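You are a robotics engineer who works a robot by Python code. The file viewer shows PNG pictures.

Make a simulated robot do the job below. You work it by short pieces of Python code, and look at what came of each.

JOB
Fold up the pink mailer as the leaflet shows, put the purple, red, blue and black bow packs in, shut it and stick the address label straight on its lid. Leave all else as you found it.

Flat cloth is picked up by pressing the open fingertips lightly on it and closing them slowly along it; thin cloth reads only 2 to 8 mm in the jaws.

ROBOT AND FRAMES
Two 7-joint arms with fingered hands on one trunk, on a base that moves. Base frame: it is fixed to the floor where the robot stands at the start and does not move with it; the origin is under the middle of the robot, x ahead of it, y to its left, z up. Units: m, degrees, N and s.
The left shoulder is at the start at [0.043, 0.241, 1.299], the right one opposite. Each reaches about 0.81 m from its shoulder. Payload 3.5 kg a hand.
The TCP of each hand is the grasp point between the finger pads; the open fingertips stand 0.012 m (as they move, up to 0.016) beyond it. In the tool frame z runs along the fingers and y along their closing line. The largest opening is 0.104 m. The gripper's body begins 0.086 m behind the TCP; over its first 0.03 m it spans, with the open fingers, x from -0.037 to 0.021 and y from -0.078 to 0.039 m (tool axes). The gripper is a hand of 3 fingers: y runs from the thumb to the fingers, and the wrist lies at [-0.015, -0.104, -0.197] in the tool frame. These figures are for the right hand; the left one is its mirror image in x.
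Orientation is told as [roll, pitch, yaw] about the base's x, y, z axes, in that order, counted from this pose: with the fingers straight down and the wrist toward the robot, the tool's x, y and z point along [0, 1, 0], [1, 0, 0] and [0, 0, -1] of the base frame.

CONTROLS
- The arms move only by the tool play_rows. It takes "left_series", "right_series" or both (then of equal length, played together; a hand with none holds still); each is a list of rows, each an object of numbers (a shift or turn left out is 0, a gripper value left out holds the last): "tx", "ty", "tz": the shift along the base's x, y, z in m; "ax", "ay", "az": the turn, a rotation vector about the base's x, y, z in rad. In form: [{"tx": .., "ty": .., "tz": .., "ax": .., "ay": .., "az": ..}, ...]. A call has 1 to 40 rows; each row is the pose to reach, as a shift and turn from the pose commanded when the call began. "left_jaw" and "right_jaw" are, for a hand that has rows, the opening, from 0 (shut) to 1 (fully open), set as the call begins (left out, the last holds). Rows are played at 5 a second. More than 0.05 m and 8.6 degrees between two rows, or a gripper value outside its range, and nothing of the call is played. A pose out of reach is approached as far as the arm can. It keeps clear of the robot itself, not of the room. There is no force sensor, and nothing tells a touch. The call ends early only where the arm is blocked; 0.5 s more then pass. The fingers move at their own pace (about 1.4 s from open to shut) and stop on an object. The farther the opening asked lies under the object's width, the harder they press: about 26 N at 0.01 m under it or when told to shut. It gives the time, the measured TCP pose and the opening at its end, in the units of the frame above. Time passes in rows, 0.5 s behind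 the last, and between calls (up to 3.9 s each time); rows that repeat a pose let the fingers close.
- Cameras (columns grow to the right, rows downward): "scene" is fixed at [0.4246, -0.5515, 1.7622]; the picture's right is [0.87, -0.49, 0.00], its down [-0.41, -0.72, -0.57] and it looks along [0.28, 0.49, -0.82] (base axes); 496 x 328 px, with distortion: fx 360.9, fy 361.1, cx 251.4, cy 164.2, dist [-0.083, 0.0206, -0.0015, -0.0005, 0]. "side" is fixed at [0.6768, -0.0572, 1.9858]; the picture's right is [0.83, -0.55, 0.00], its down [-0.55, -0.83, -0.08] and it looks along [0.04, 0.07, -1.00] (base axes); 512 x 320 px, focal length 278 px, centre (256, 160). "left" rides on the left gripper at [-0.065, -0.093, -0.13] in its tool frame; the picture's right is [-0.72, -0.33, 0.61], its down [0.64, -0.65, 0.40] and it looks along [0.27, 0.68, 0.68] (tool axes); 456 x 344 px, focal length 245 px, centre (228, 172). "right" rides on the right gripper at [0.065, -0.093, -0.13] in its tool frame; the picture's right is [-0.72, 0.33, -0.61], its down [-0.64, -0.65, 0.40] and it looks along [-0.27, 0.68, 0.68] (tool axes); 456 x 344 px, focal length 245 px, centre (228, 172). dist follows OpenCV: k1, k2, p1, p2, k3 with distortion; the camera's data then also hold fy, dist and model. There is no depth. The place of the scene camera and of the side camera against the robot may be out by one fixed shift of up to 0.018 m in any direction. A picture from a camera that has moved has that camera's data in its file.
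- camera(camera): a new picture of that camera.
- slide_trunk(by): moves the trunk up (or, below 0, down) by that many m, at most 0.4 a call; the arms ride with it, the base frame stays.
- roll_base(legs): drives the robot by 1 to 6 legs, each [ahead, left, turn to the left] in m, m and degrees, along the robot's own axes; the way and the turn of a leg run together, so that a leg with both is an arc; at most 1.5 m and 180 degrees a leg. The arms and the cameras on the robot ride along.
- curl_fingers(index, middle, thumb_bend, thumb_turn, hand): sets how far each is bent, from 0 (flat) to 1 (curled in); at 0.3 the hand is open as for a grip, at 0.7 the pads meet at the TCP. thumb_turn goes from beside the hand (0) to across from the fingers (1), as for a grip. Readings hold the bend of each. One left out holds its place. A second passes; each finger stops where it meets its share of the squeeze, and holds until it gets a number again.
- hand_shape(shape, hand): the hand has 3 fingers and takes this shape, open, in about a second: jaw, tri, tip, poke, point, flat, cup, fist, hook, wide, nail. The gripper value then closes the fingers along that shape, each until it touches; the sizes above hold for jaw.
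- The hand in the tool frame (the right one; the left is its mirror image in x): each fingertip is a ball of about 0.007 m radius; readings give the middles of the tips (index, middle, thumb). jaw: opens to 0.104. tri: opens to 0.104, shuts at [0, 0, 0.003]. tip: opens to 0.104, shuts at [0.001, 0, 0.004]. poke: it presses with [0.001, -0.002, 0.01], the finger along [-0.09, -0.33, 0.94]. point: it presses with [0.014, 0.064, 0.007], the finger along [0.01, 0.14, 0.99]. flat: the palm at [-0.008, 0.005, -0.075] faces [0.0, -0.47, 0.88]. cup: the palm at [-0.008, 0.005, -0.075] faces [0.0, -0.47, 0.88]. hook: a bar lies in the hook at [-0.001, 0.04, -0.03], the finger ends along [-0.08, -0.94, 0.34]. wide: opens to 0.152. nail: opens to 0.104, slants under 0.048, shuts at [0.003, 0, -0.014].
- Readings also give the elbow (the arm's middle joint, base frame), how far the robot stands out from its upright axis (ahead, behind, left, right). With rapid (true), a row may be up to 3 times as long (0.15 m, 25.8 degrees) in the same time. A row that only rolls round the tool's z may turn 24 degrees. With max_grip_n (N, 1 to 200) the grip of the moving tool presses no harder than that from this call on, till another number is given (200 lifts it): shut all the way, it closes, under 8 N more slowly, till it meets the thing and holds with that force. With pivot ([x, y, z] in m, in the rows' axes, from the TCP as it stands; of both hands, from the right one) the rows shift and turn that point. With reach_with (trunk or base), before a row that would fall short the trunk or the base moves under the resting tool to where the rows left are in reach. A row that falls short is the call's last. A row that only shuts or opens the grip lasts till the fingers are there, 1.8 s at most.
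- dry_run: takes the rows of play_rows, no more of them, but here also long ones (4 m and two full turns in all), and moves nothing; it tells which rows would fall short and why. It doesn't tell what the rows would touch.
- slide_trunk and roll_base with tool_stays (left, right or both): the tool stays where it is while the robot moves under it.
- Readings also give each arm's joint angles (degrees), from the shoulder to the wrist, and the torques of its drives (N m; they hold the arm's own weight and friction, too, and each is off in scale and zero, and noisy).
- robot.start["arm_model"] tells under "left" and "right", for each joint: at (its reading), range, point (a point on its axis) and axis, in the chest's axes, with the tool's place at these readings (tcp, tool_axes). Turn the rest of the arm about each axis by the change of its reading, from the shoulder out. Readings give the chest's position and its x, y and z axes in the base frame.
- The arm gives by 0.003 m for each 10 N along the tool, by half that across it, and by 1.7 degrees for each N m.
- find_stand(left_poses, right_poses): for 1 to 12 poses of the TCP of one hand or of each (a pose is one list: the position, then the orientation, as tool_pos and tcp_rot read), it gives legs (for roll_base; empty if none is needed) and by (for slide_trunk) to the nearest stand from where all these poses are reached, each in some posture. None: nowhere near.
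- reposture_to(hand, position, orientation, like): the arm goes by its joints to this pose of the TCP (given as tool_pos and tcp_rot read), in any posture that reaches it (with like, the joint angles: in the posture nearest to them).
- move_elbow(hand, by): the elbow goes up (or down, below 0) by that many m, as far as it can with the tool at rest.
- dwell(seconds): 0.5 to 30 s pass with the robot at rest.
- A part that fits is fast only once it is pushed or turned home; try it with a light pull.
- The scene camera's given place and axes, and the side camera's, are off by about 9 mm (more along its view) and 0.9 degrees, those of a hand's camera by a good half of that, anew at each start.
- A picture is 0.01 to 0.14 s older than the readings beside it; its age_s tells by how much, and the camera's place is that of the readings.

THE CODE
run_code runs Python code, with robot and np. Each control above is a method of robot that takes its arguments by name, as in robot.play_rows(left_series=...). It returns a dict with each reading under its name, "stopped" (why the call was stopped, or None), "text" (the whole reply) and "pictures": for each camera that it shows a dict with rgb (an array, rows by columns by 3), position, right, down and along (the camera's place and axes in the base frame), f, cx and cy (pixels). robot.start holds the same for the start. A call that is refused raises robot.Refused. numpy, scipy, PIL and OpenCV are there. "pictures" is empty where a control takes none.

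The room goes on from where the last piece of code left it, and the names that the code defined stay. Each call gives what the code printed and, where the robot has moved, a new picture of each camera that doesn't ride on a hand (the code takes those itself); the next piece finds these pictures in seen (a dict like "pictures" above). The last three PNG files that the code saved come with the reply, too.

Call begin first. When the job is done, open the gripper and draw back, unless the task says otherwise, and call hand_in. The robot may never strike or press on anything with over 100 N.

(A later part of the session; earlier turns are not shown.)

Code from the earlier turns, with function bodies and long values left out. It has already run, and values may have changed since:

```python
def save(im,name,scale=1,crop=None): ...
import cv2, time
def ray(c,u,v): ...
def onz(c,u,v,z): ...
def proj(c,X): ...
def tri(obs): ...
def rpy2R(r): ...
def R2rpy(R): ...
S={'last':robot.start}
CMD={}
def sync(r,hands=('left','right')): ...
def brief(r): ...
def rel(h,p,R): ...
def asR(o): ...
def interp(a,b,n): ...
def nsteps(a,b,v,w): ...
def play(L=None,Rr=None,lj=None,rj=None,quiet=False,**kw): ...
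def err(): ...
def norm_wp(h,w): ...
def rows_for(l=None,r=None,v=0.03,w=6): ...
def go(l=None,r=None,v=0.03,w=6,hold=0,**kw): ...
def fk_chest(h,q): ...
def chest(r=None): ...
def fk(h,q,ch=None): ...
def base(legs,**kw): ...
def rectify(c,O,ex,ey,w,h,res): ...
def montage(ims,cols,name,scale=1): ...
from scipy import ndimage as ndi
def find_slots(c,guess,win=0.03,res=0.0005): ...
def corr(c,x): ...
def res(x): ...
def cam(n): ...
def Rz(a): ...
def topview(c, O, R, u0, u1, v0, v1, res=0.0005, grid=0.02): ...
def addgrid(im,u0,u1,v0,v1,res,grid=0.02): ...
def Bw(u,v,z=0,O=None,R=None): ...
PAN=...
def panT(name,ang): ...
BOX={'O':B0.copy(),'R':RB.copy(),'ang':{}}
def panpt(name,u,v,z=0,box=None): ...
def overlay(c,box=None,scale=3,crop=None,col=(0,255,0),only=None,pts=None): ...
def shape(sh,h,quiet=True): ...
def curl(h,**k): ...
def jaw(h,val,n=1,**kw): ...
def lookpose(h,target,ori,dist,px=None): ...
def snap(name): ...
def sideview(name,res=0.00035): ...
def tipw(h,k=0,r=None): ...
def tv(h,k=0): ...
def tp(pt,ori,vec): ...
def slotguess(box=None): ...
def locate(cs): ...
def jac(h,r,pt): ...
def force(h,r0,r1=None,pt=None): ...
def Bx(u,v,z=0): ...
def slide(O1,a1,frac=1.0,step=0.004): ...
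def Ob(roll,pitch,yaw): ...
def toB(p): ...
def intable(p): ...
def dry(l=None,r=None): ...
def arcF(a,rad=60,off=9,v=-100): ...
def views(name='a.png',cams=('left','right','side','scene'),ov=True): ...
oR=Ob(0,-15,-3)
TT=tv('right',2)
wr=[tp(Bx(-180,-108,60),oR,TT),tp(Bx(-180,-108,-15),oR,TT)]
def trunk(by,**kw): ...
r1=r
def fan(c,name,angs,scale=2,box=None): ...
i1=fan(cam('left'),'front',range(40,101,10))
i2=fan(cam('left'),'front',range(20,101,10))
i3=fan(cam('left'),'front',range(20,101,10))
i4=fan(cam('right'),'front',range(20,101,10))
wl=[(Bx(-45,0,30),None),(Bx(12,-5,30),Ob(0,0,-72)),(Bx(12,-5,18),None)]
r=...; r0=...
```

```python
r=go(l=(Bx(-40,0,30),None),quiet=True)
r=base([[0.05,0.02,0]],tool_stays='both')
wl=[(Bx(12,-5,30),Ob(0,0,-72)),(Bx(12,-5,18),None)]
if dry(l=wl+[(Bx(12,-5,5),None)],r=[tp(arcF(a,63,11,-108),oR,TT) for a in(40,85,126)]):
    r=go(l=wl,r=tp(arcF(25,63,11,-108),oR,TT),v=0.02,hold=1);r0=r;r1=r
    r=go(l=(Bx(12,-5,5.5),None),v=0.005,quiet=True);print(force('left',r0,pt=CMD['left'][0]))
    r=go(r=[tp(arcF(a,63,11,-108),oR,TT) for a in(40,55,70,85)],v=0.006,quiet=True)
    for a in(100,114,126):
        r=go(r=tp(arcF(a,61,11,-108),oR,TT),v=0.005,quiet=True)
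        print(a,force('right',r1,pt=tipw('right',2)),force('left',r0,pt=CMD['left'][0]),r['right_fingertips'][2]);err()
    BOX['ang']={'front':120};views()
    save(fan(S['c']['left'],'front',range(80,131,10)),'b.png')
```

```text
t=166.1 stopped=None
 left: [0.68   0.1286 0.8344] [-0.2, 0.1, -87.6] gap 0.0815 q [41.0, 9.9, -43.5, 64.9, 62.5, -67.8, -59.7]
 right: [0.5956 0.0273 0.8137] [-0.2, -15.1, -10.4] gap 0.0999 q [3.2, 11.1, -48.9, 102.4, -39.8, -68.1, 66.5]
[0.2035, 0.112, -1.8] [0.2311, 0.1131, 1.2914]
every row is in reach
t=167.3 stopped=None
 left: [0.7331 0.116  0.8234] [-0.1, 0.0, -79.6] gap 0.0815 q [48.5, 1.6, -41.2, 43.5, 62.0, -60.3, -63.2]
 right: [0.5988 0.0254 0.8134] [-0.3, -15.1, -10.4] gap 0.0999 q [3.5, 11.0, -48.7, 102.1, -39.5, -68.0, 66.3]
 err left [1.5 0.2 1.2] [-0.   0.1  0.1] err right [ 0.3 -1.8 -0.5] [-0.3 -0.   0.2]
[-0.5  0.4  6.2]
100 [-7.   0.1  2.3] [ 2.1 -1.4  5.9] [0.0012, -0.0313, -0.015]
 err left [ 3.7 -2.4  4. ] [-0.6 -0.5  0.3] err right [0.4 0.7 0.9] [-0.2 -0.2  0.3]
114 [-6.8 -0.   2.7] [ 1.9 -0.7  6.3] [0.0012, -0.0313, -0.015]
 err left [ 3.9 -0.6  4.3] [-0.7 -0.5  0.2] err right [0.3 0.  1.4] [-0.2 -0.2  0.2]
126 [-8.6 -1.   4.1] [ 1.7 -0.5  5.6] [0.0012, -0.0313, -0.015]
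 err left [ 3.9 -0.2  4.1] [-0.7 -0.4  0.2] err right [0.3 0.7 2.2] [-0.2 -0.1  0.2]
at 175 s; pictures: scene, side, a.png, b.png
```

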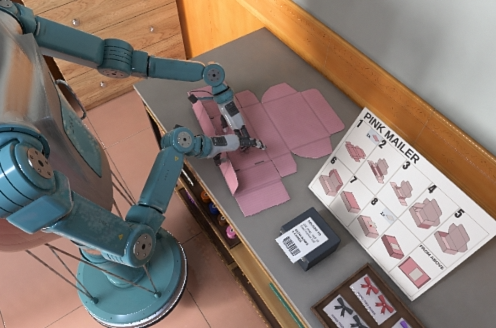

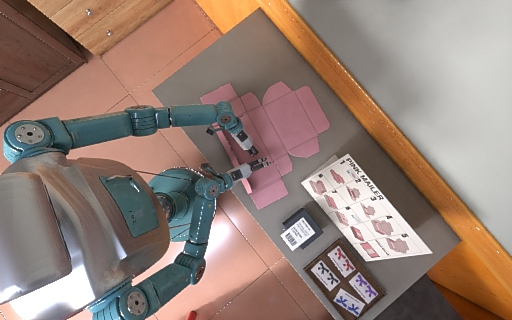

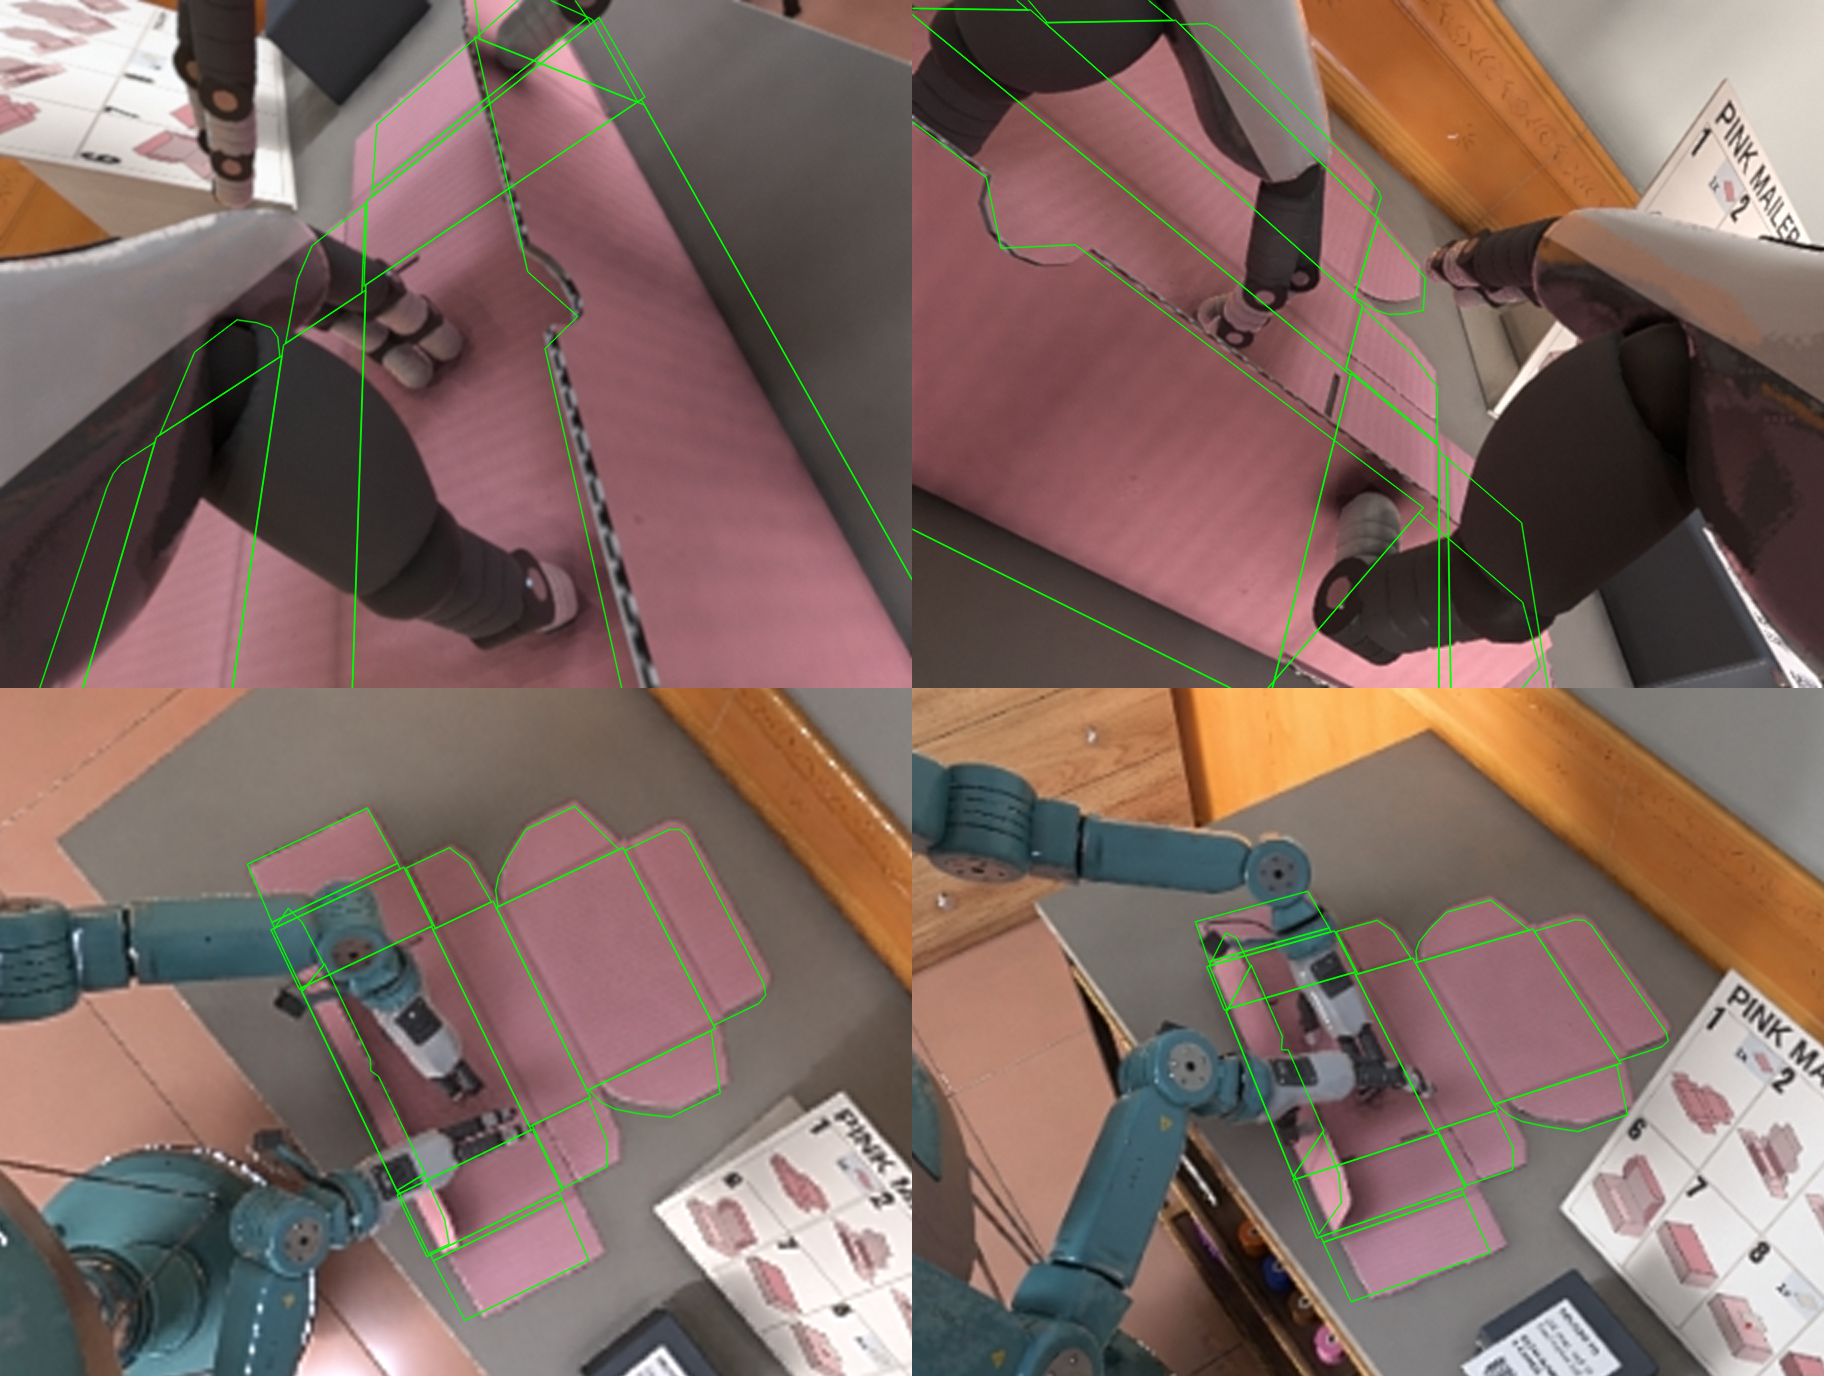

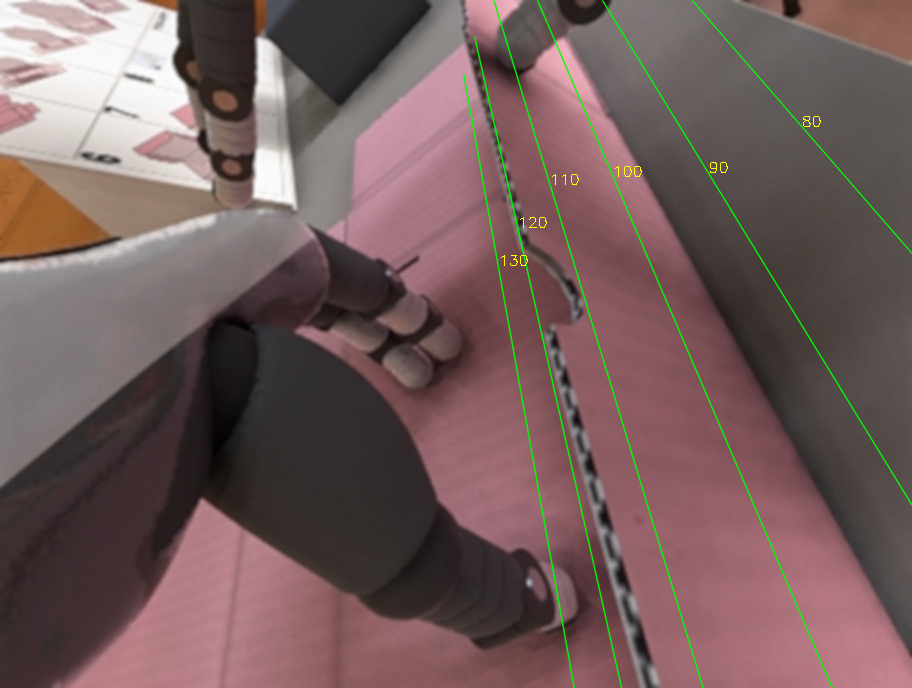

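```python
r=go(r=[tp(arcF(a,61,11,-108),oR,TT) for a in(114,100,88,76)],v=0.006,quiet=True)
from matplotlib.path import Path as MPath
def edge_samples(box,names,step=6.):
    P_=[];T_=[];N_=[]
    for n in names:
        poly=np.array(PAN[n][3],float);R,t=panT(n,box['ang'])
        segs=[(poly[i],poly[(i+1)%len(poly)]) for i in range(len(poly))]
        if n=='base': segs+=[(np.array([su*26,sv*116.8]),np.array([su*58,sv*116.8])) for su in(1,-1) for sv in(1,-1)]
        for a,b in segs:
            k=max(1,int(np.linalg.norm(b-a)/step));ts=(np.arange(k)+0.5)/k
            Q=np.c_[a+(b-a)*ts[:,None],np.zeros(k)];d=np.r_[(b-a)/np.linalg.norm(b-a),0]
            P_.append(box['O']+(Q@R.T+t)@box['R'].T/1000);T_.append(np.tile(box['R']@R@d,(k,1)));N_+=[n]*k
    return np.vstack(P_),np.vstack(T_),np.array(N_)
def visible(box,X,c):
    vis=np.ones(len(X),bool);o=box['R'].T@(c['position']-box['O'])*1000;Xb=(X-box['O'])@box['R']*1000
    for n in PAN:
        R,t=panT(n,box['ang']);ol=R.T@(o-t);Xl=(Xb-t)@R
        with np.errstate(all='ignore'): s_=ol[2]/(ol[2]-Xl[:,2])
        H=ol[:2]+(Xl[:,:2]-ol[:2])*s_[:,None];dist=np.linalg.norm(Xl-ol,axis=1)
        m=(s_>0)&((1-s_)*dist>6)&np.isfinite(s_)
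        if m.any(): vis[m]&=~MPath(np.array(PAN[n][3],float)).contains_points(H[m])
    return vis
def prep(c):
    im=c['rgb'].astype(np.float32);L=np.log(im+12)
    pinkish=((im[...,0]>im[...,1]*1.17)&(im[...,2]>im[...,1]*0.98)&(im[...,0]>45)).astype(np.uint8)
    near=cv2.dilate(cv2.morphologyEx(pinkish,cv2.MORPH_OPEN,np.ones((3,3))),np.ones((5,5))).astype(np.float32)
    gx=cv2.Sobel(L,cv2.CV_32F,1,0)/8;gy=cv2.Sobel(L,cv2.CV_32F,0,1)/8
    J=np.stack([(gx*gx).sum(2),(gx*gy).sum(2),(gy*gy).sum(2)],-1);mag=np.sqrt(J[...,0]+J[...,2])
    J=J*(np.tanh(mag/0.06)/np.maximum(mag,1e-4)**2*near*(mag>0.008))[...,None]
    return {s_:cv2.GaussianBlur(J,(0,0),s_) for s_ in(3,1.2)}
def boxwith(box,keys,x):
    b=dict(box);b['ang']=dict(box['ang']);b['O']=box['O'].copy()
    for k,val in zip(keys,x):
        if k=='u': b['O']=b['O']+box['R'][:,0]*val/1000
        elif k=='v': b['O']=b['O']+box['R'][:,1]*val/1000
        elif k=='z': b['O']=b['O']+np.array([0,0,val/1000])
        elif k=='yaw': b['R']=Rz(np.radians(val*0.4))@b['R']
        else: b['ang'][k]=box['ang'].get(k,0)+val
    return b
def escore(b,names,cs,Js,vis,sig):
    X,T,N=edge_samples(b,names);tot=0
    for c,J,vi in zip(cs,Js,vis):
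        uv=proj(c,X[vi]);d=proj(c,X[vi]+T[vi]*0.002)-uv;ln=np.linalg.norm(d,axis=1)+1e-9;d/=ln[:,None]
        val=[ndi.map_coordinates(J[sig][...,k],[uv[:,1]-0.5,uv[:,0]-0.5],order=1,cval=0) for k in range(3)]
        nn=val[0]*d[:,1]**2-2*val[1]*d[:,0]*d[:,1]+val[2]*d[:,0]**2;tt=val[0]+val[2]-nn
        tot+=((nn-0.5*tt)*np.sqrt(np.minimum(ln,3))).sum()
    return tot
def fit(keys,cs=None,names=None,rng=12,apply=True):
    cs=cs or list(S['c'].values());names=names or list(PAN);Js=[prep(c) for c in cs];b=BOX
    for sig,span,st in((3,rng,2),(3,4,1),(1.2,2,0.5),(1.2,1,0.25)):
        X,T,N=edge_samples(b,names);vis=[visible(b,X,c)&((X-c['position'])@c['along']>0.04) for c in cs]
        for k in keys:
            vals=np.arange(-span,span+1e-6,st);sc_=[escore(boxwith(b,[k],[v]),names,cs,Js,vis,sig) for v in vals]
            b=boxwith(b,[k],[vals[int(np.argmax(sc_))]])
    if apply: BOX.update(b)
    print('fit',np.round(b['O'],4),round(np.degrees(np.arctan2(b['R'][1,0],b['R'][0,0])),2),{k:round(float(v),1) for k,v in b['ang'].items()})
def grab(cams=('left','right','side','scene')): S['c']={n:cam(n) for n in cams}
def show(name='a.png',ov=True,ctr=(50,0,40)):
    ims=[]
    for n,c in S['c'].items():
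        if n in('left','right'): k=2;crop=None
        else:
            uv=proj(c,Bx(*ctr))[0];k=5 if n=='side' else 4;w,h=456/k,344/k
            x0=min(max(uv[0]-w,0),c['rgb'].shape[1]-2*w);y0=min(max(uv[1]-h,0),c['rgb'].shape[0]-2*h);crop=(x0,y0,x0+2*w,y0+2*h)
        im=np.ascontiguousarray(cv2.resize(c['rgb'],None,fx=k,fy=k,interpolation=cv2.INTER_CUBIC))
        if ov:
            X,T,N=edge_samples(BOX,list(PAN),5.);vi=visible(BOX,X,c)&((X-c['position'])@c['along']>0.04)
            for q in proj(c,X[vi])*k:
                if -10<q[0]<4000 and -10<q[1]<4000: cv2.circle(im,(int((q[0]-.5)*16),int((q[1]-.5)*16)),14,(0,255,0),-1,cv2.LINE_AA,4)
        if crop: im=im[int(crop[1]*k):int(crop[3]*k),int(crop[0]*k):int(crop[2]*k)]
        ims.append(im)
    montage(ims,2,name)
t0=time.time();grab();BOX['ang']={'front':85};fit(['u','yaw','v','front']);print(time.time()-t0);show()
```

```text
Traceback (most recent call last):
  File "code33", line 3, in <module>
    from matplotlib.path import Path as MPath
ModuleNotFoundError: No module named 'matplotlib'
at 177 s; pictures: scene, side
```

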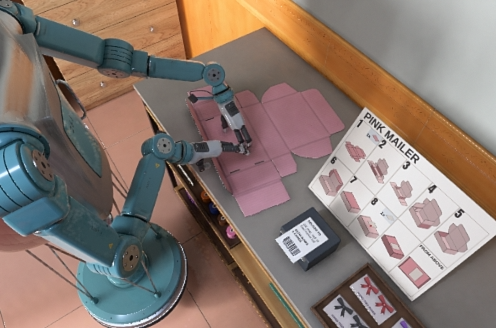

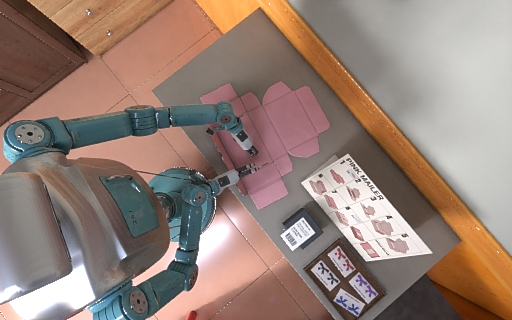

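```python
def inpoly(poly,Q):
    poly=np.array(poly,float);x,y=Q[:,0],Q[:,1];ins=np.zeros(len(Q),bool)
    for i in range(len(poly)):
        (x1,y1),(x2,y2)=poly[i],poly[(i+1)%len(poly)]
        if y1!=y2: ins^=((y1>y)!=(y2>y))&(x<(x2-x1)*(y-y1)/(y2-y1)+x1)
    return ins
def edge_samples(box,names,step=6.):
    P_=[];T_=[];N_=[]
    for n in names:
        poly=np.array(PAN[n][3],float);R,t=panT(n,box['ang'])
        segs=[(poly[i],poly[(i+1)%len(poly)]) for i in range(len(poly))]
        if n=='base': segs+=[(np.array([su*26,sv*116.8]),np.array([su*58,sv*116.8])) for su in(1,-1) for sv in(1,-1)]
        for a,b in segs:
            k=max(1,int(np.linalg.norm(b-a)/step));ts=(np.arange(k)+0.5)/k
            Q=np.c_[a+(b-a)*ts[:,None],np.zeros(k)];d=np.r_[(b-a)/np.linalg.norm(b-a),0]
            P_.append(box['O']+(Q@R.T+t)@box['R'].T/1000);T_.append(np.tile(box['R']@R@d,(k,1)));N_+=[n]*k
    return np.vstack(P_),np.vstack(T_),np.array(N_)
def visible(box,X,c):
    vis=np.ones(len(X),bool);o=box['R'].T@(c['position']-box['O'])*1000;Xb=(X-box['O'])@box['R']*1000
    for n in PAN:
        R,t=panT(n,box['ang']);ol=R.T@(o-t);Xl=(Xb-t)@R
        with np.errstate(all='ignore'): s_=ol[2]/(ol[2]-Xl[:,2])
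        H=ol[:2]+(Xl[:,:2]-ol[:2])*s_[:,None];dist=np.linalg.norm(Xl-ol,axis=1)
        m=(s_>0)&((1-s_)*dist>6)&np.isfinite(s_)
        if m.any(): vis[m]&=~inpoly(PAN[n][3],H[m])
    return vis
def prep(c):
    im=c['rgb'].astype(np.float32);L=np.log(im+12)
    pinkish=((im[...,0]>im[...,1]*1.17)&(im[...,2]>im[...,1]*0.98)&(im[...,0]>45)).astype(np.uint8)
    near=cv2.dilate(cv2.morphologyEx(pinkish,cv2.MORPH_OPEN,np.ones((3,3))),np.ones((5,5))).astype(np.float32)
    gx=cv2.Sobel(L,cv2.CV_32F,1,0)/8;gy=cv2.Sobel(L,cv2.CV_32F,0,1)/8
    J=np.stack([(gx*gx).sum(2),(gx*gy).sum(2),(gy*gy).sum(2)],-1);mag=np.sqrt(J[...,0]+J[...,2])
    J=J*(np.tanh(mag/0.06)/np.maximum(mag,1e-4)**2*near*(mag>0.008))[...,None]
    return {s_:cv2.GaussianBlur(J,(0,0),s_) for s_ in(3,1.2)}
def boxwith(box,keys,x):
    b=dict(box);b['ang']=dict(box['ang']);b['O']=box['O'].copy()
    for k,val in zip(keys,x):
        if k=='u': b['O']=b['O']+box['R'][:,0]*val/1000
        elif k=='v': b['O']=b['O']+box['R'][:,1]*val/1000
        elif k=='z': b['O']=b['O']+np.array([0,0,val/1000])
        elif k=='yaw': b['R']=Rz(np.radians(val*0.4))@b['R']
        else: b['ang'][k]=box['ang'].get(k,0)+val
    return b
def escore(b,names,cs,Js,vis,sig):
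    X,T,N=edge_samples(b,names);tot=0
    for c,J,vi in zip(cs,Js,vis):
        uv=proj(c,X[vi]);d=proj(c,X[vi]+T[vi]*0.002)-uv;ln=np.linalg.norm(d,axis=1)+1e-9;d/=ln[:,None]
        val=[ndi.map_coordinates(J[sig][...,k],[uv[:,1]-0.5,uv[:,0]-0.5],order=1,cval=0) for k in range(3)]
        nn=val[0]*d[:,1]**2-2*val[1]*d[:,0]*d[:,1]+val[2]*d[:,0]**2;tt=val[0]+val[2]-nn
        tot+=((nn-0.5*tt)*np.sqrt(np.minimum(ln,3))).sum()
    return tot
def fit(keys,cs=None,names=None,rng=12,apply=True):
    cs=cs or list(S['c'].values());names=names or list(PAN);Js=[prep(c) for c in cs];b=BOX
    for sig,span,st in((3,rng,2),(3,4,1),(1.2,2,0.5),(1.2,1,0.25)):
        X,T,N=edge_samples(b,names);vis=[visible(b,X,c)&((X-c['position'])@c['along']>0.04) for c in cs]
        for k in keys:
            vals=np.arange(-span,span+1e-6,st);sc_=[escore(boxwith(b,[k],[v]),names,cs,Js,vis,sig) for v in vals]
            b=boxwith(b,[k],[vals[int(np.argmax(sc_))]])
    if apply: BOX.update(b)
    print('fit',np.round(b['O'],4),round(np.degrees(np.arctan2(b['R'][1,0],b['R'][0,0])),2),{k:round(float(v),1) for k,v in b['ang'].items()})
def grab(cams=('left','right','side','scene')): S['c']={n:cam(n) for n in cams}
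def show(name='a.png',ov=True,ctr=(50,0,40)):
    ims=[]
    for n,c in S['c'].items():
        if n in('left','right'): k=2;crop=None
        else:
            uv=proj(c,Bx(*ctr))[0];k=5 if n=='side' else 4;w,h=456/k,344/k
            x0=min(max(uv[0]-w,0),c['rgb'].shape[1]-2*w);y0=min(max(uv[1]-h,0),c['rgb'].shape[0]-2*h);crop=(x0,y0,x0+2*w,y0+2*h)
        im=np.ascontiguousarray(cv2.resize(c['rgb'],None,fx=k,fy=k,interpolation=cv2.INTER_CUBIC))
        if ov:
            X,T,N=edge_samples(BOX,list(PAN),5.);vi=visible(BOX,X,c)&((X-c['position'])@c['along']>0.04)
            for q in proj(c,X[vi])*k:
                if -10<q[0]<4000 and -10<q[1]<4000: cv2.circle(im,(int((q[0]-.5)*16),int((q[1]-.5)*16)),14,(0,255,0),-1,cv2.LINE_AA,4)
        if crop: im=im[int(crop[1]*k):int(crop[3]*k),int(crop[0]*k):int(crop[2]*k)]
        ims.append(im)
    montage(ims,2,name)
t0=time.time();grab();BOX['ang']={'front':85};fit(['u','yaw','v','front']);print(time.time()-t0);show()
```

```text
fit [0.7298 0.1168 0.8042] -5.68 {'front': 89.2}
6.693457126617432
at 177 s; pictures: a.png
```

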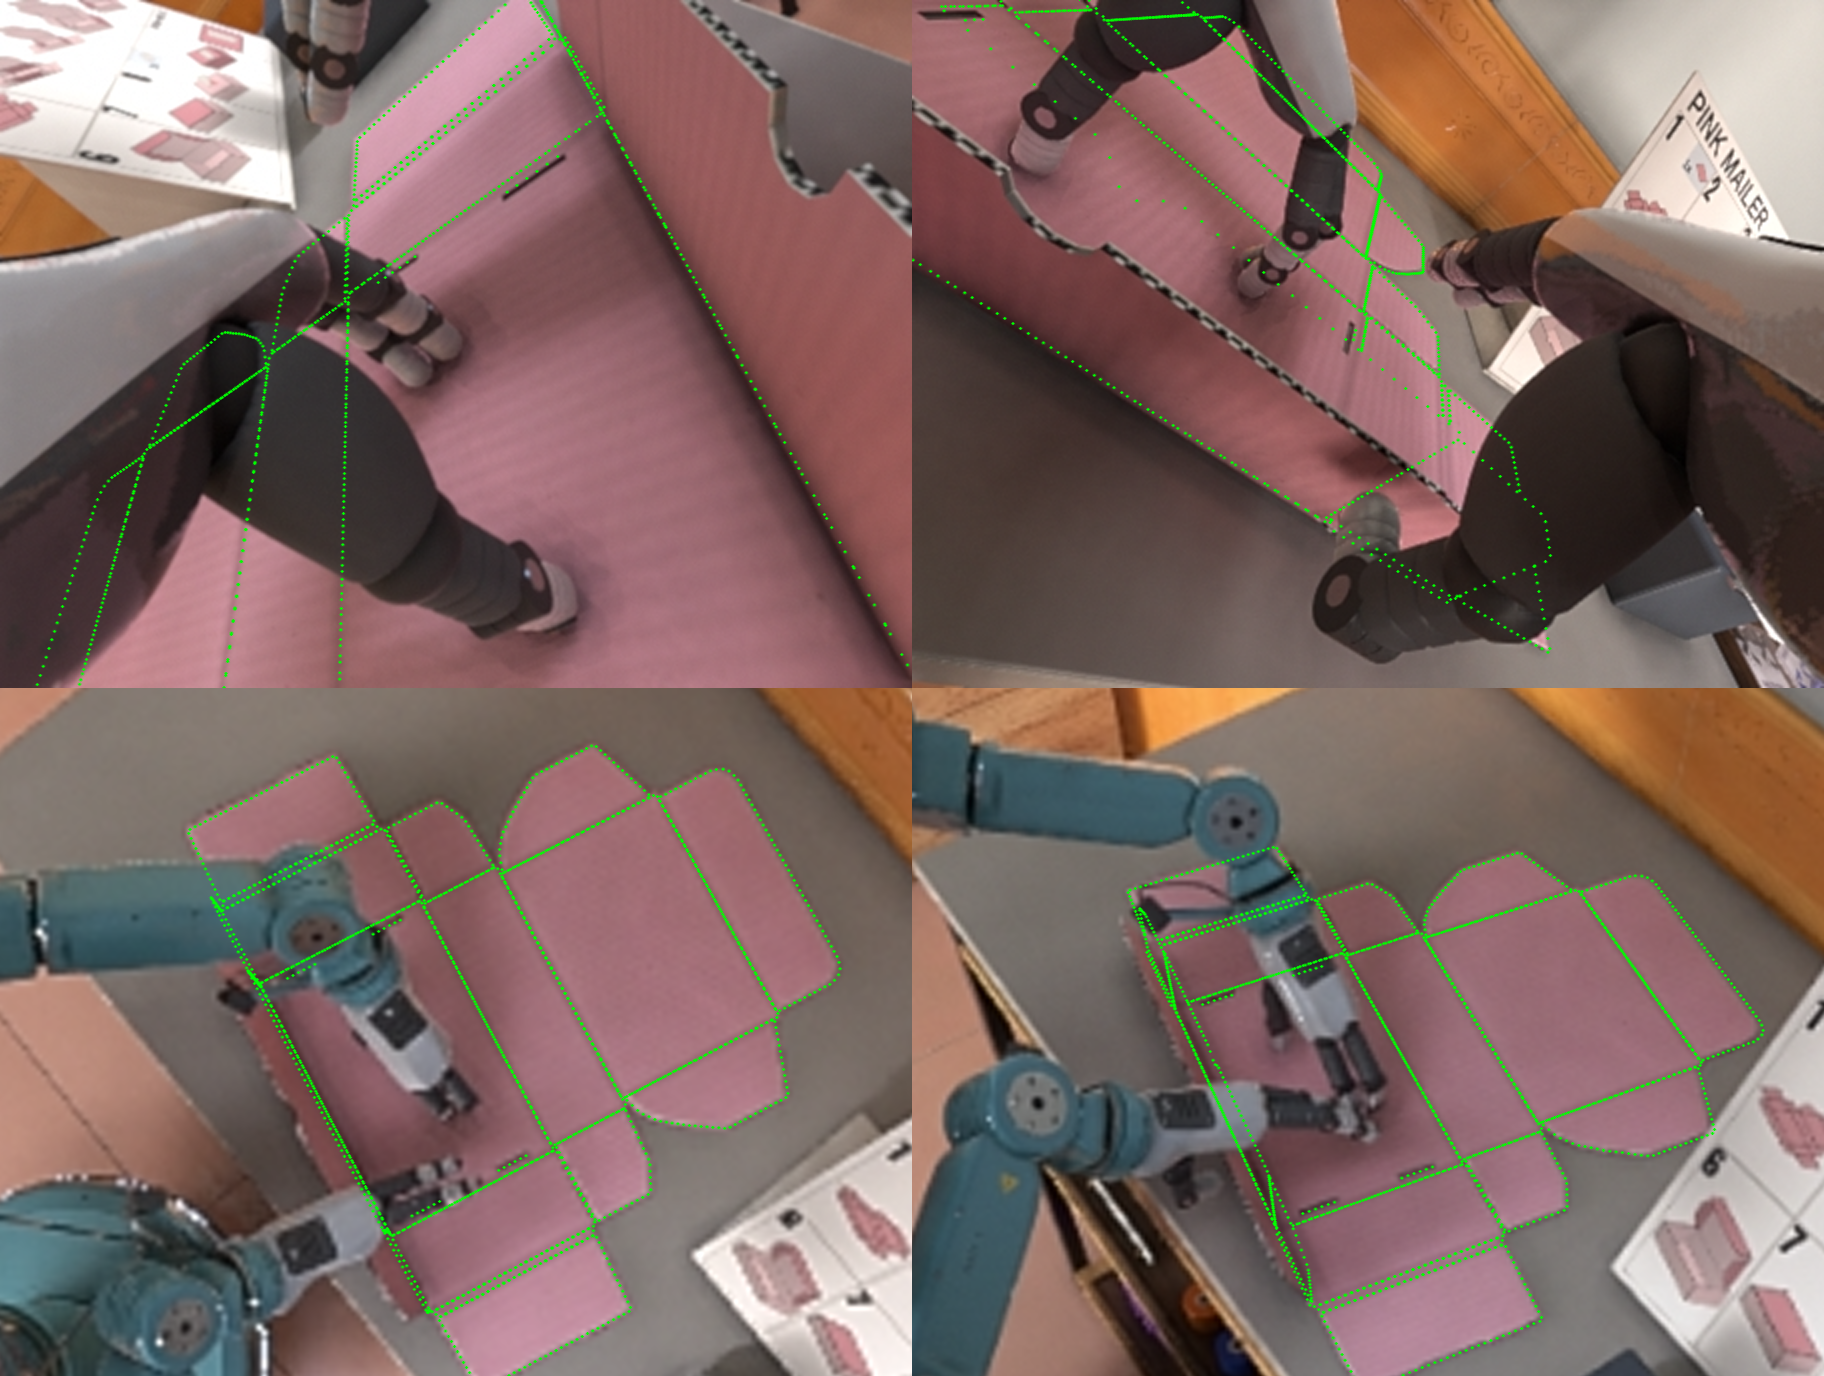

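```python
BOX['ang']={'front':66};fit(['front'],names=['front','feL','feR']);show()
print(toB(tipw('right',2)))
```

```text
fit [0.7298 0.1168 0.8042] -5.68 {'front': 70.8}
[-118.2342 -101.067    57.2365]
at 177 s; pictures: a.png
```

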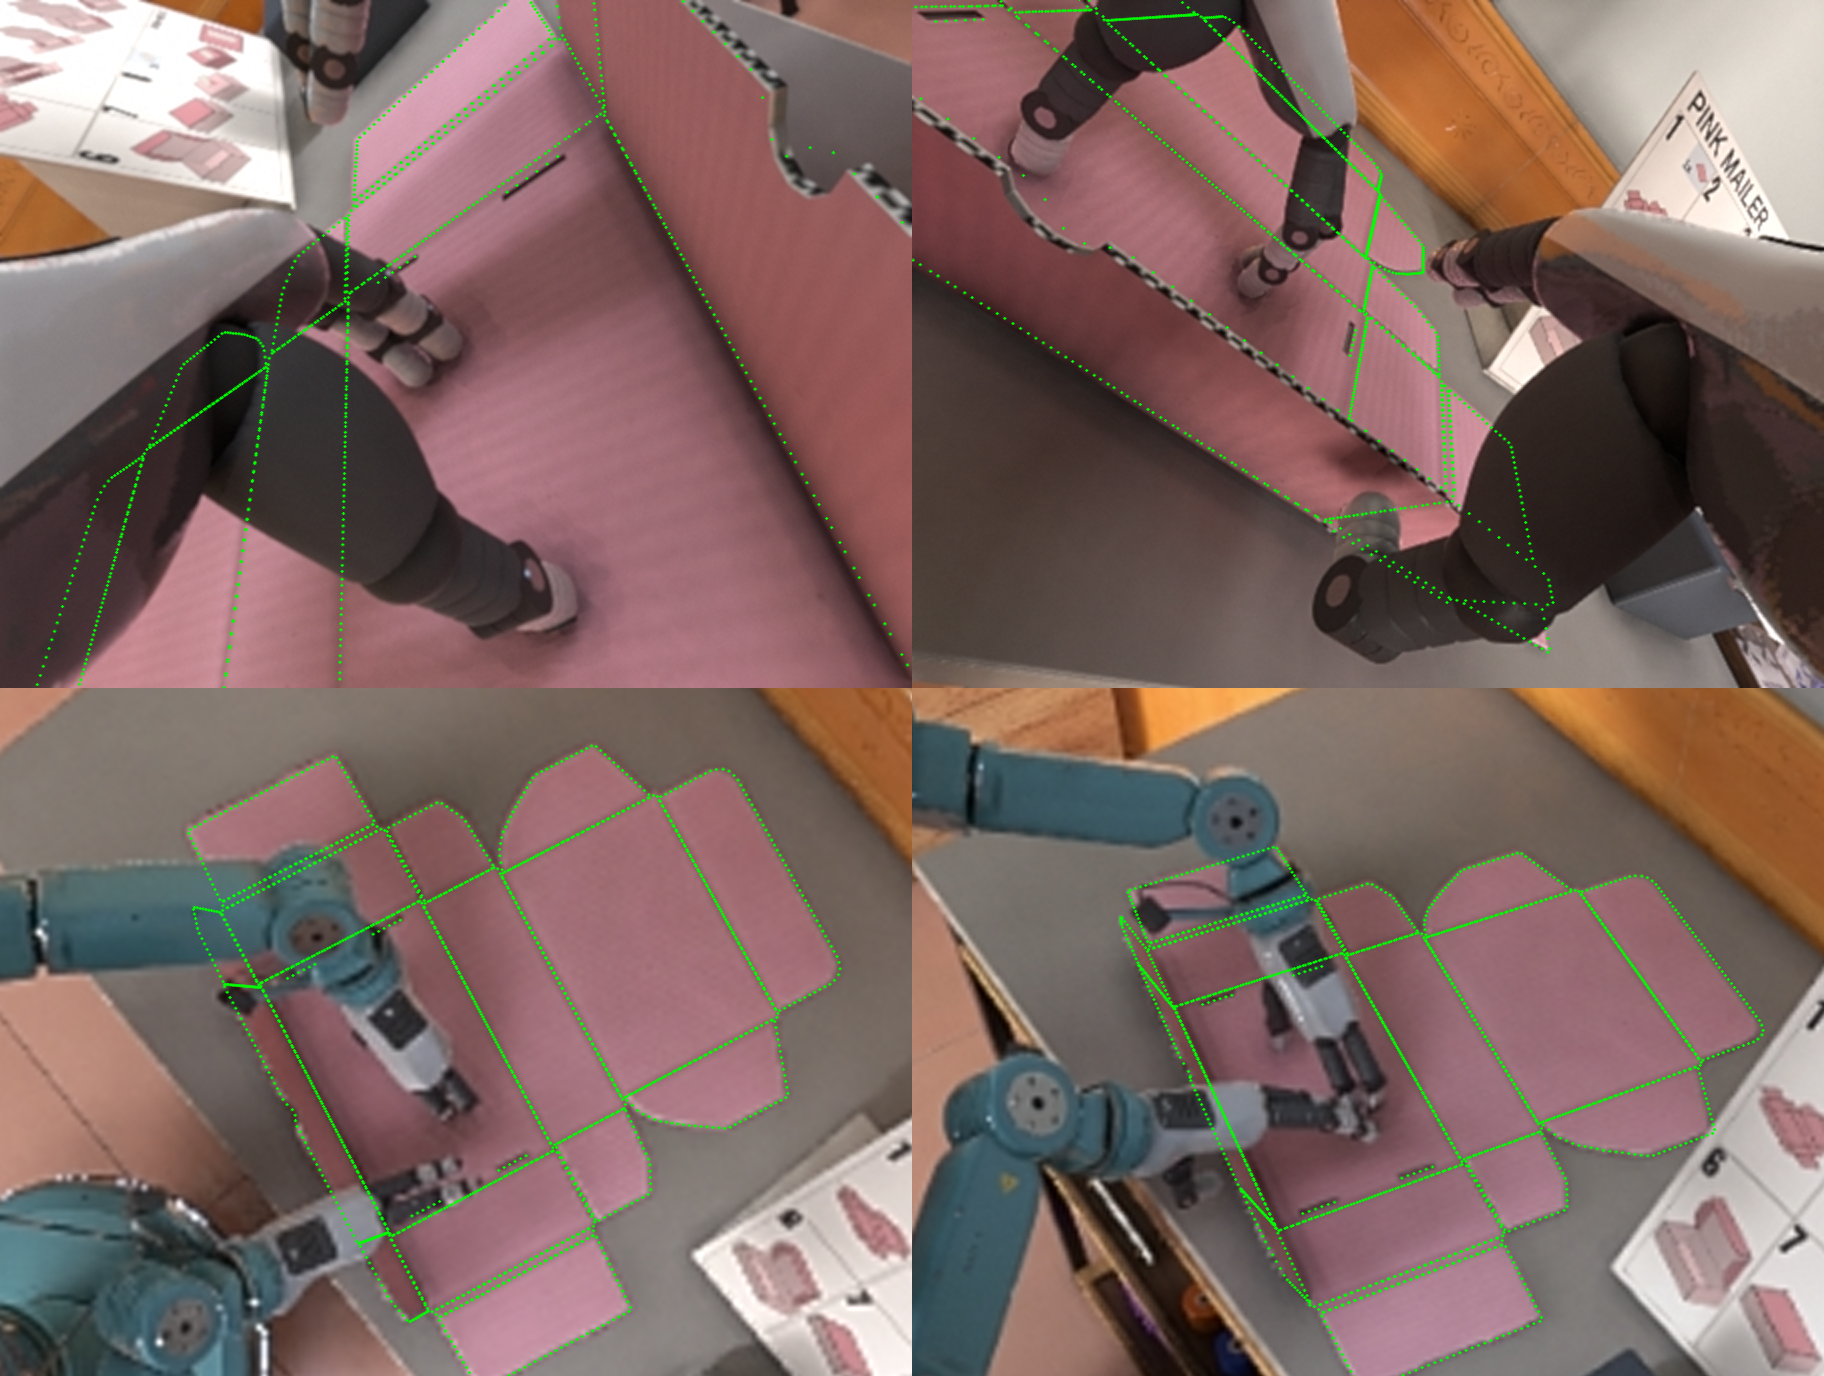

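```python
r=go(l=[(Bx(5,0,35),None)],r=tp(arcF(58,60,11,-105),oR,TT),quiet=True)
oR=Ob(0,-12,0)
wl=[(Bx(42,55,35),Ob(0,0,-72)),(Bx(42,55,18),None)]
def oF(a): return Ob(0,np.interp(a,[100,140],[-12,0]),0)
if dry(l=wl+[(Bx(42,55,3),None)],r=[tp(arcF(a,60,11,-55),oF(a),TT) for a in(58,85,126,150)]):
    r=go(l=wl,r=tp(arcF(58,60,11,-55),oR,TT),v=0.02,hold=1);r0=r;r1=r
    r=go(l=(Bx(42,55,3),None),v=0.005,quiet=True);print(force('left',r0,pt=CMD['left'][0]),r['left_fingertips'])
    r=go(r=[tp(arcF(a,60,11,-55),oF(a),TT) for a in(70,85,100,115)],v=0.006,quiet=True)
    for a in(130,142,152):
        r=go(r=tp(arcF(a,60,11,-55),oF(a),TT),v=0.005,quiet=True)
        print(a,force('right',r1,pt=tipw('right',2)),force('left',r0,pt=CMD['left'][0]),r['right_fingertips'][2]);err()
    grab();BOX['ang']={'front':144};fit(['u','yaw','v','front']);show()
```

```text
left hand would fall short: row 2, 3, 4 (row 2: the arm is stretched; short by 0.006 m and 0.0 degrees; the last pose is in reach with the trunk moved by -0.1 m; with reach_with the robot looks for a place from which the rows are in reach)
at 178 s; pictures: scene, side
```

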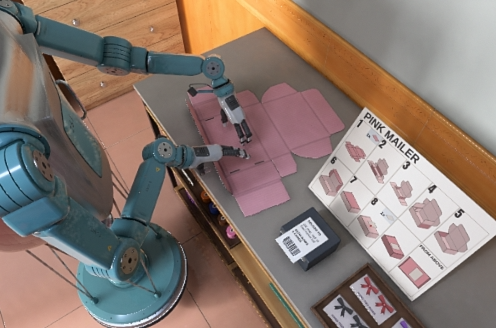

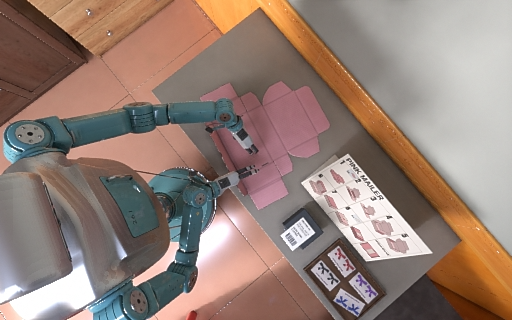

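```python
r=base([[0.04,0.0,0]],tool_stays='both')
if dry(l=wl+[(Bx(42,55,3),None)],r=[tp(arcF(a,60,11,-55),oF(a),TT) for a in(58,85,126,150)]):
    r=go(l=wl,r=tp(arcF(58,60,11,-55),oR,TT),v=0.02,hold=1);r0=r;r1=r
    r=go(l=(Bx(42,55,3),None),v=0.005,quiet=True);print(force('left',r0,pt=CMD['left'][0]),r['left_fingertips'])
    r=go(r=[tp(arcF(a,60,11,-55),oF(a),TT) for a in(70,85,100,115)],v=0.006,quiet=True)
    for a in(130,142,152):
        r=go(r=tp(arcF(a,60,11,-55),oF(a),TT),v=0.005,quiet=True)
        print(a,force('right',r1,pt=tipw('right',2)),force('left',r0,pt=CMD['left'][0]),r['right_fingertips'][2]);err()
    grab();BOX['ang']={'front':144};fit(['u','yaw','v','front']);show()
```

```text
t=179.6 stopped=None
 left: [0.7351 0.1183 0.839 ] [0.0, 0.0, -79.6] gap 0.0817 q [41.0, 8.4, -42.6, 65.2, 57.5, -64.7, -51.0]
 right: [0.6333 0.0179 0.8421] [-0.2, -15.1, -10.4] gap 0.1004 q [5.1, 14.8, -51.0, 109.4, -36.3, -74.0, 65.1]
[0.2421, 0.1103, -1.9] [0.268, 0.1118, 1.291]
every row is in reach
t=181.2 stopped=None
 left: [0.7794 0.1659 0.8222] [-0.1, -0.1, -77.7] gap 0.0817 q [46.1, 8.1, -38.6, 49.3, 63.5, -62.7, -63.9]
 right: [0.637  0.0697 0.8391] [-0.2, -12.1, -5.5] gap 0.1004 q [8.3, 8.3, -53.3, 104.3, -33.6, -74.2, 60.6]
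 err left [ 2.3 -1.5  0. ] [-0.1  0.1 -0. ] err right [-0.  -0.1 -1.5] [-0.2 -0.1  0.1]
[-0.5 -0.7  9.6] [[-0.0064, 0.0489, 0.0033], [0.0097, 0.0469, 0.0028], [-0.0011, -0.0496, 0.003]]
130 [-6.5 -1.4  0.7] [ 1.8 -1.6  8.7] [0.0009, -0.0315, -0.0151]
 err left [ 3.2 -3.6  7.5] [-0.7 -0.5 -0. ] err right [-1.6 -0.2  1.8] [ 0.2 -0.   0.3]
142 [-7.4 -1.8  2.9] [ 2.  -1.6  8.9] [-0.0001, -0.0305, -0.0146]
 err left [ 3.1 -3.6  7.4] [-0.7 -0.4  0.1] err right [-1.6  0.6  2.1] [ 0.1  0.2 -0. ]
152 [-10.   -1.5   9.5] [ 2.  -0.2  9.2] [-0.0001, -0.0305, -0.0146]
 err left [ 3.7 -2.5  7. ] [-0.6 -0.5  0.1] err right [-1.9 -0.7  4.6] [ 0.2  0.3 -0. ]
fit [0.7324 0.117  0.8042] -4.18 {'front': 141.5}
at 189 s; pictures: scene, side, a.png
```

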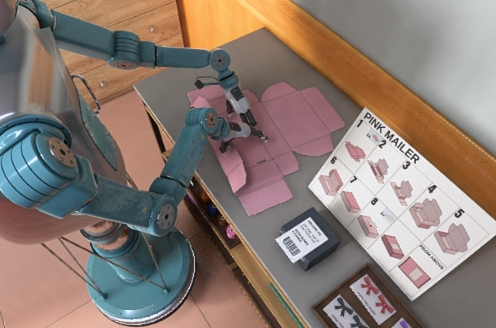

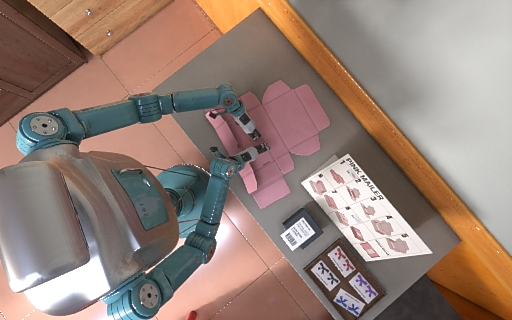

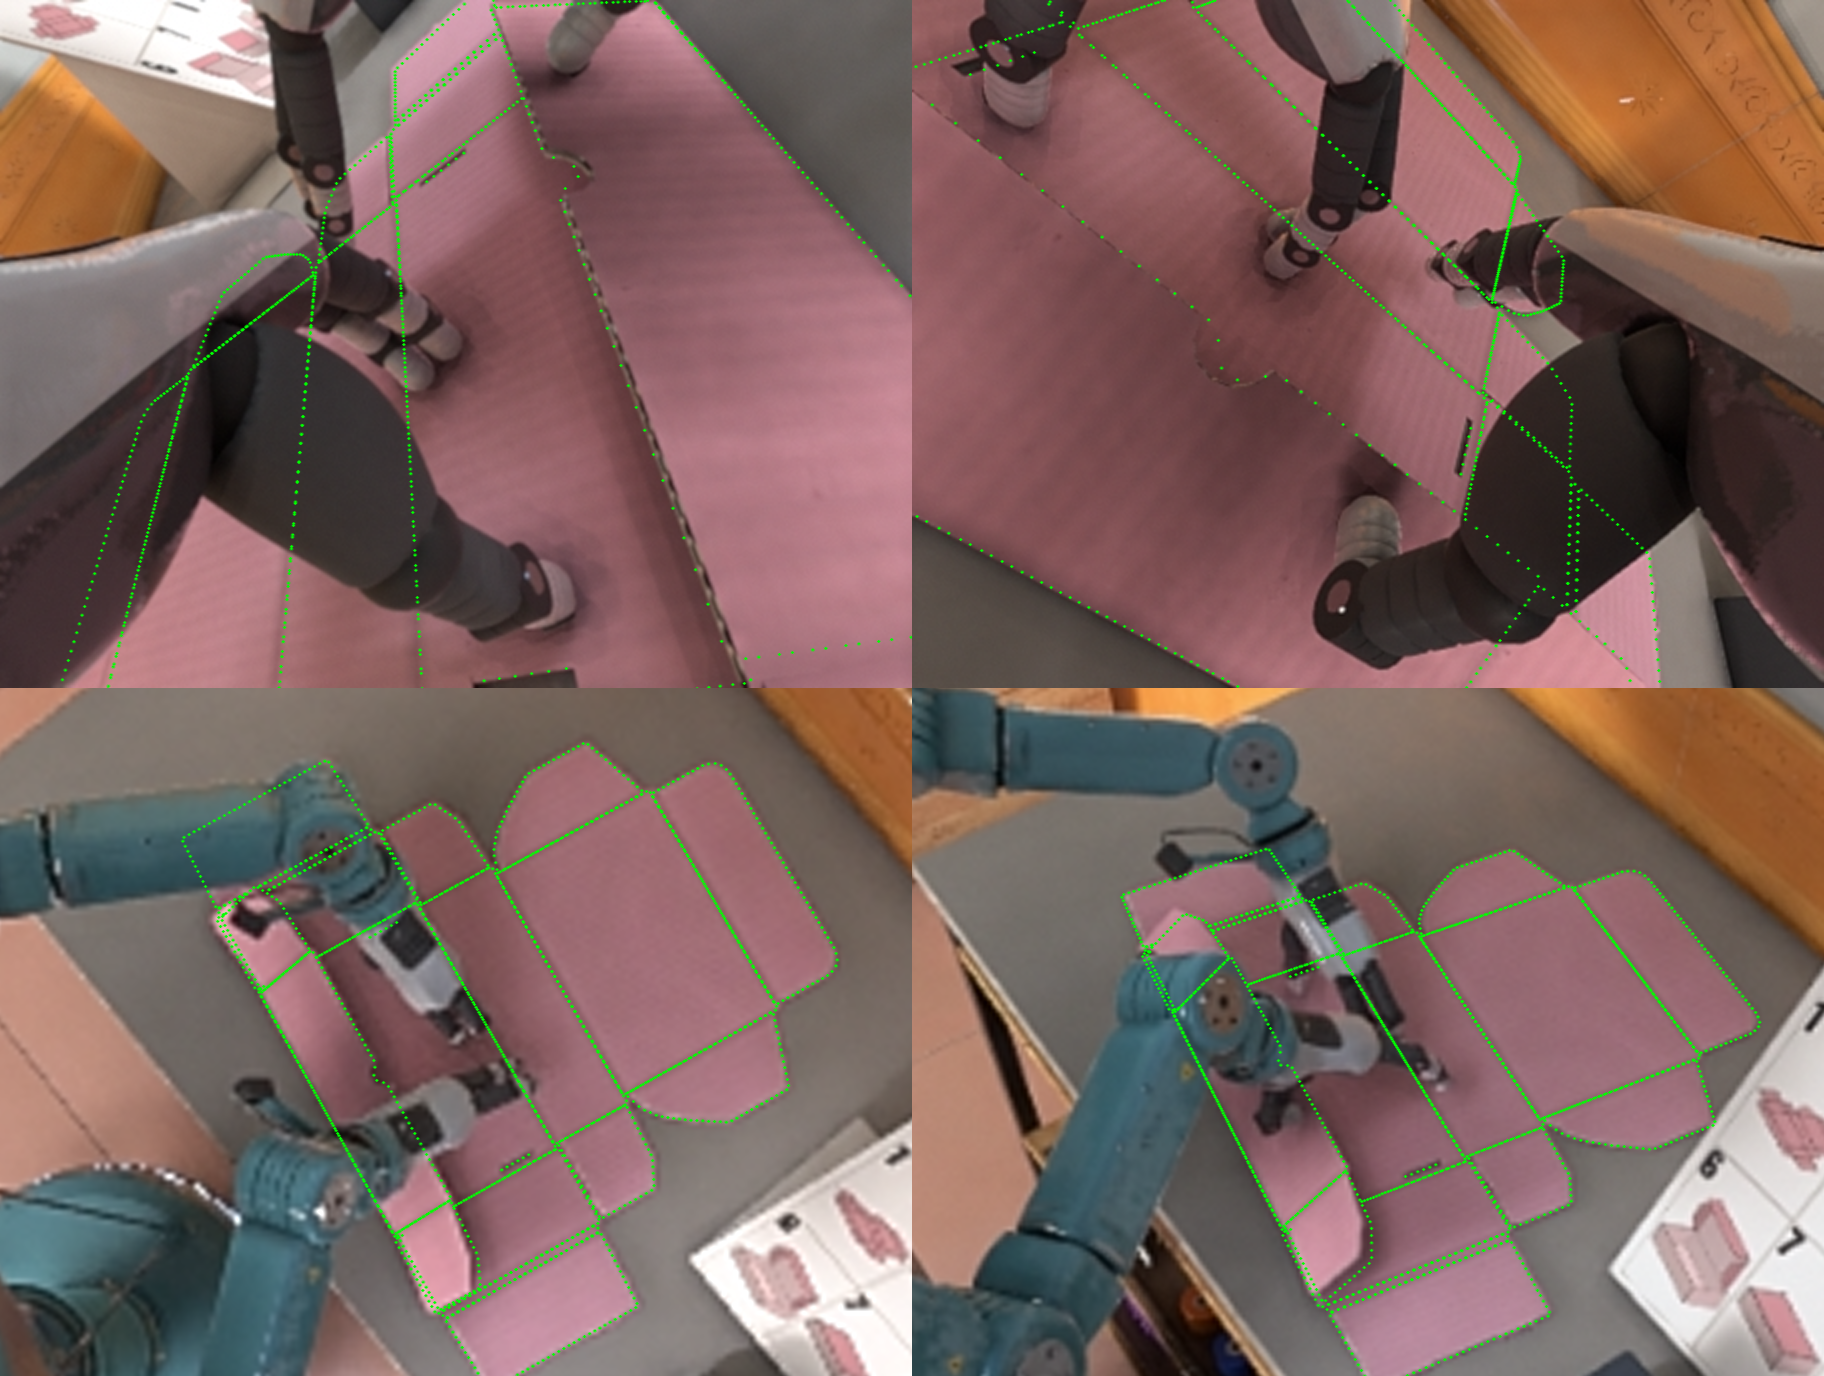

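```python
f0=force('right',r1,pt=tipw('right',2))
r=robot.dwell(seconds=6);S['last']=r;print(f0,force('right',r1,pt=tipw('right',2)))
r=go(r=[tp(arcF(a,60,11,-55),oF(a),TT) for a in(140,125,110,95,80,68)],v=0.006,quiet=True)
grab();BOX['ang']={'front':86};fit(['u','yaw','v']);fit(['front'],names=['front'],rng=16);fit(['feL','feR']);show()
```

```text
[-10.   -1.5   9.5] [-9.6 -1.3  9.2]
fit [0.7327 0.118  0.8042] -4.18 {'front': 86.0}
fit [0.7327 0.118  0.8042] -4.18 {'front': 107.0}
fit [0.7327 0.118  0.8042] -4.18 {'front': 107.0, 'feL': -0.2, 'feR': -0.2}
at 198 s; pictures: scene, side, a.png
```

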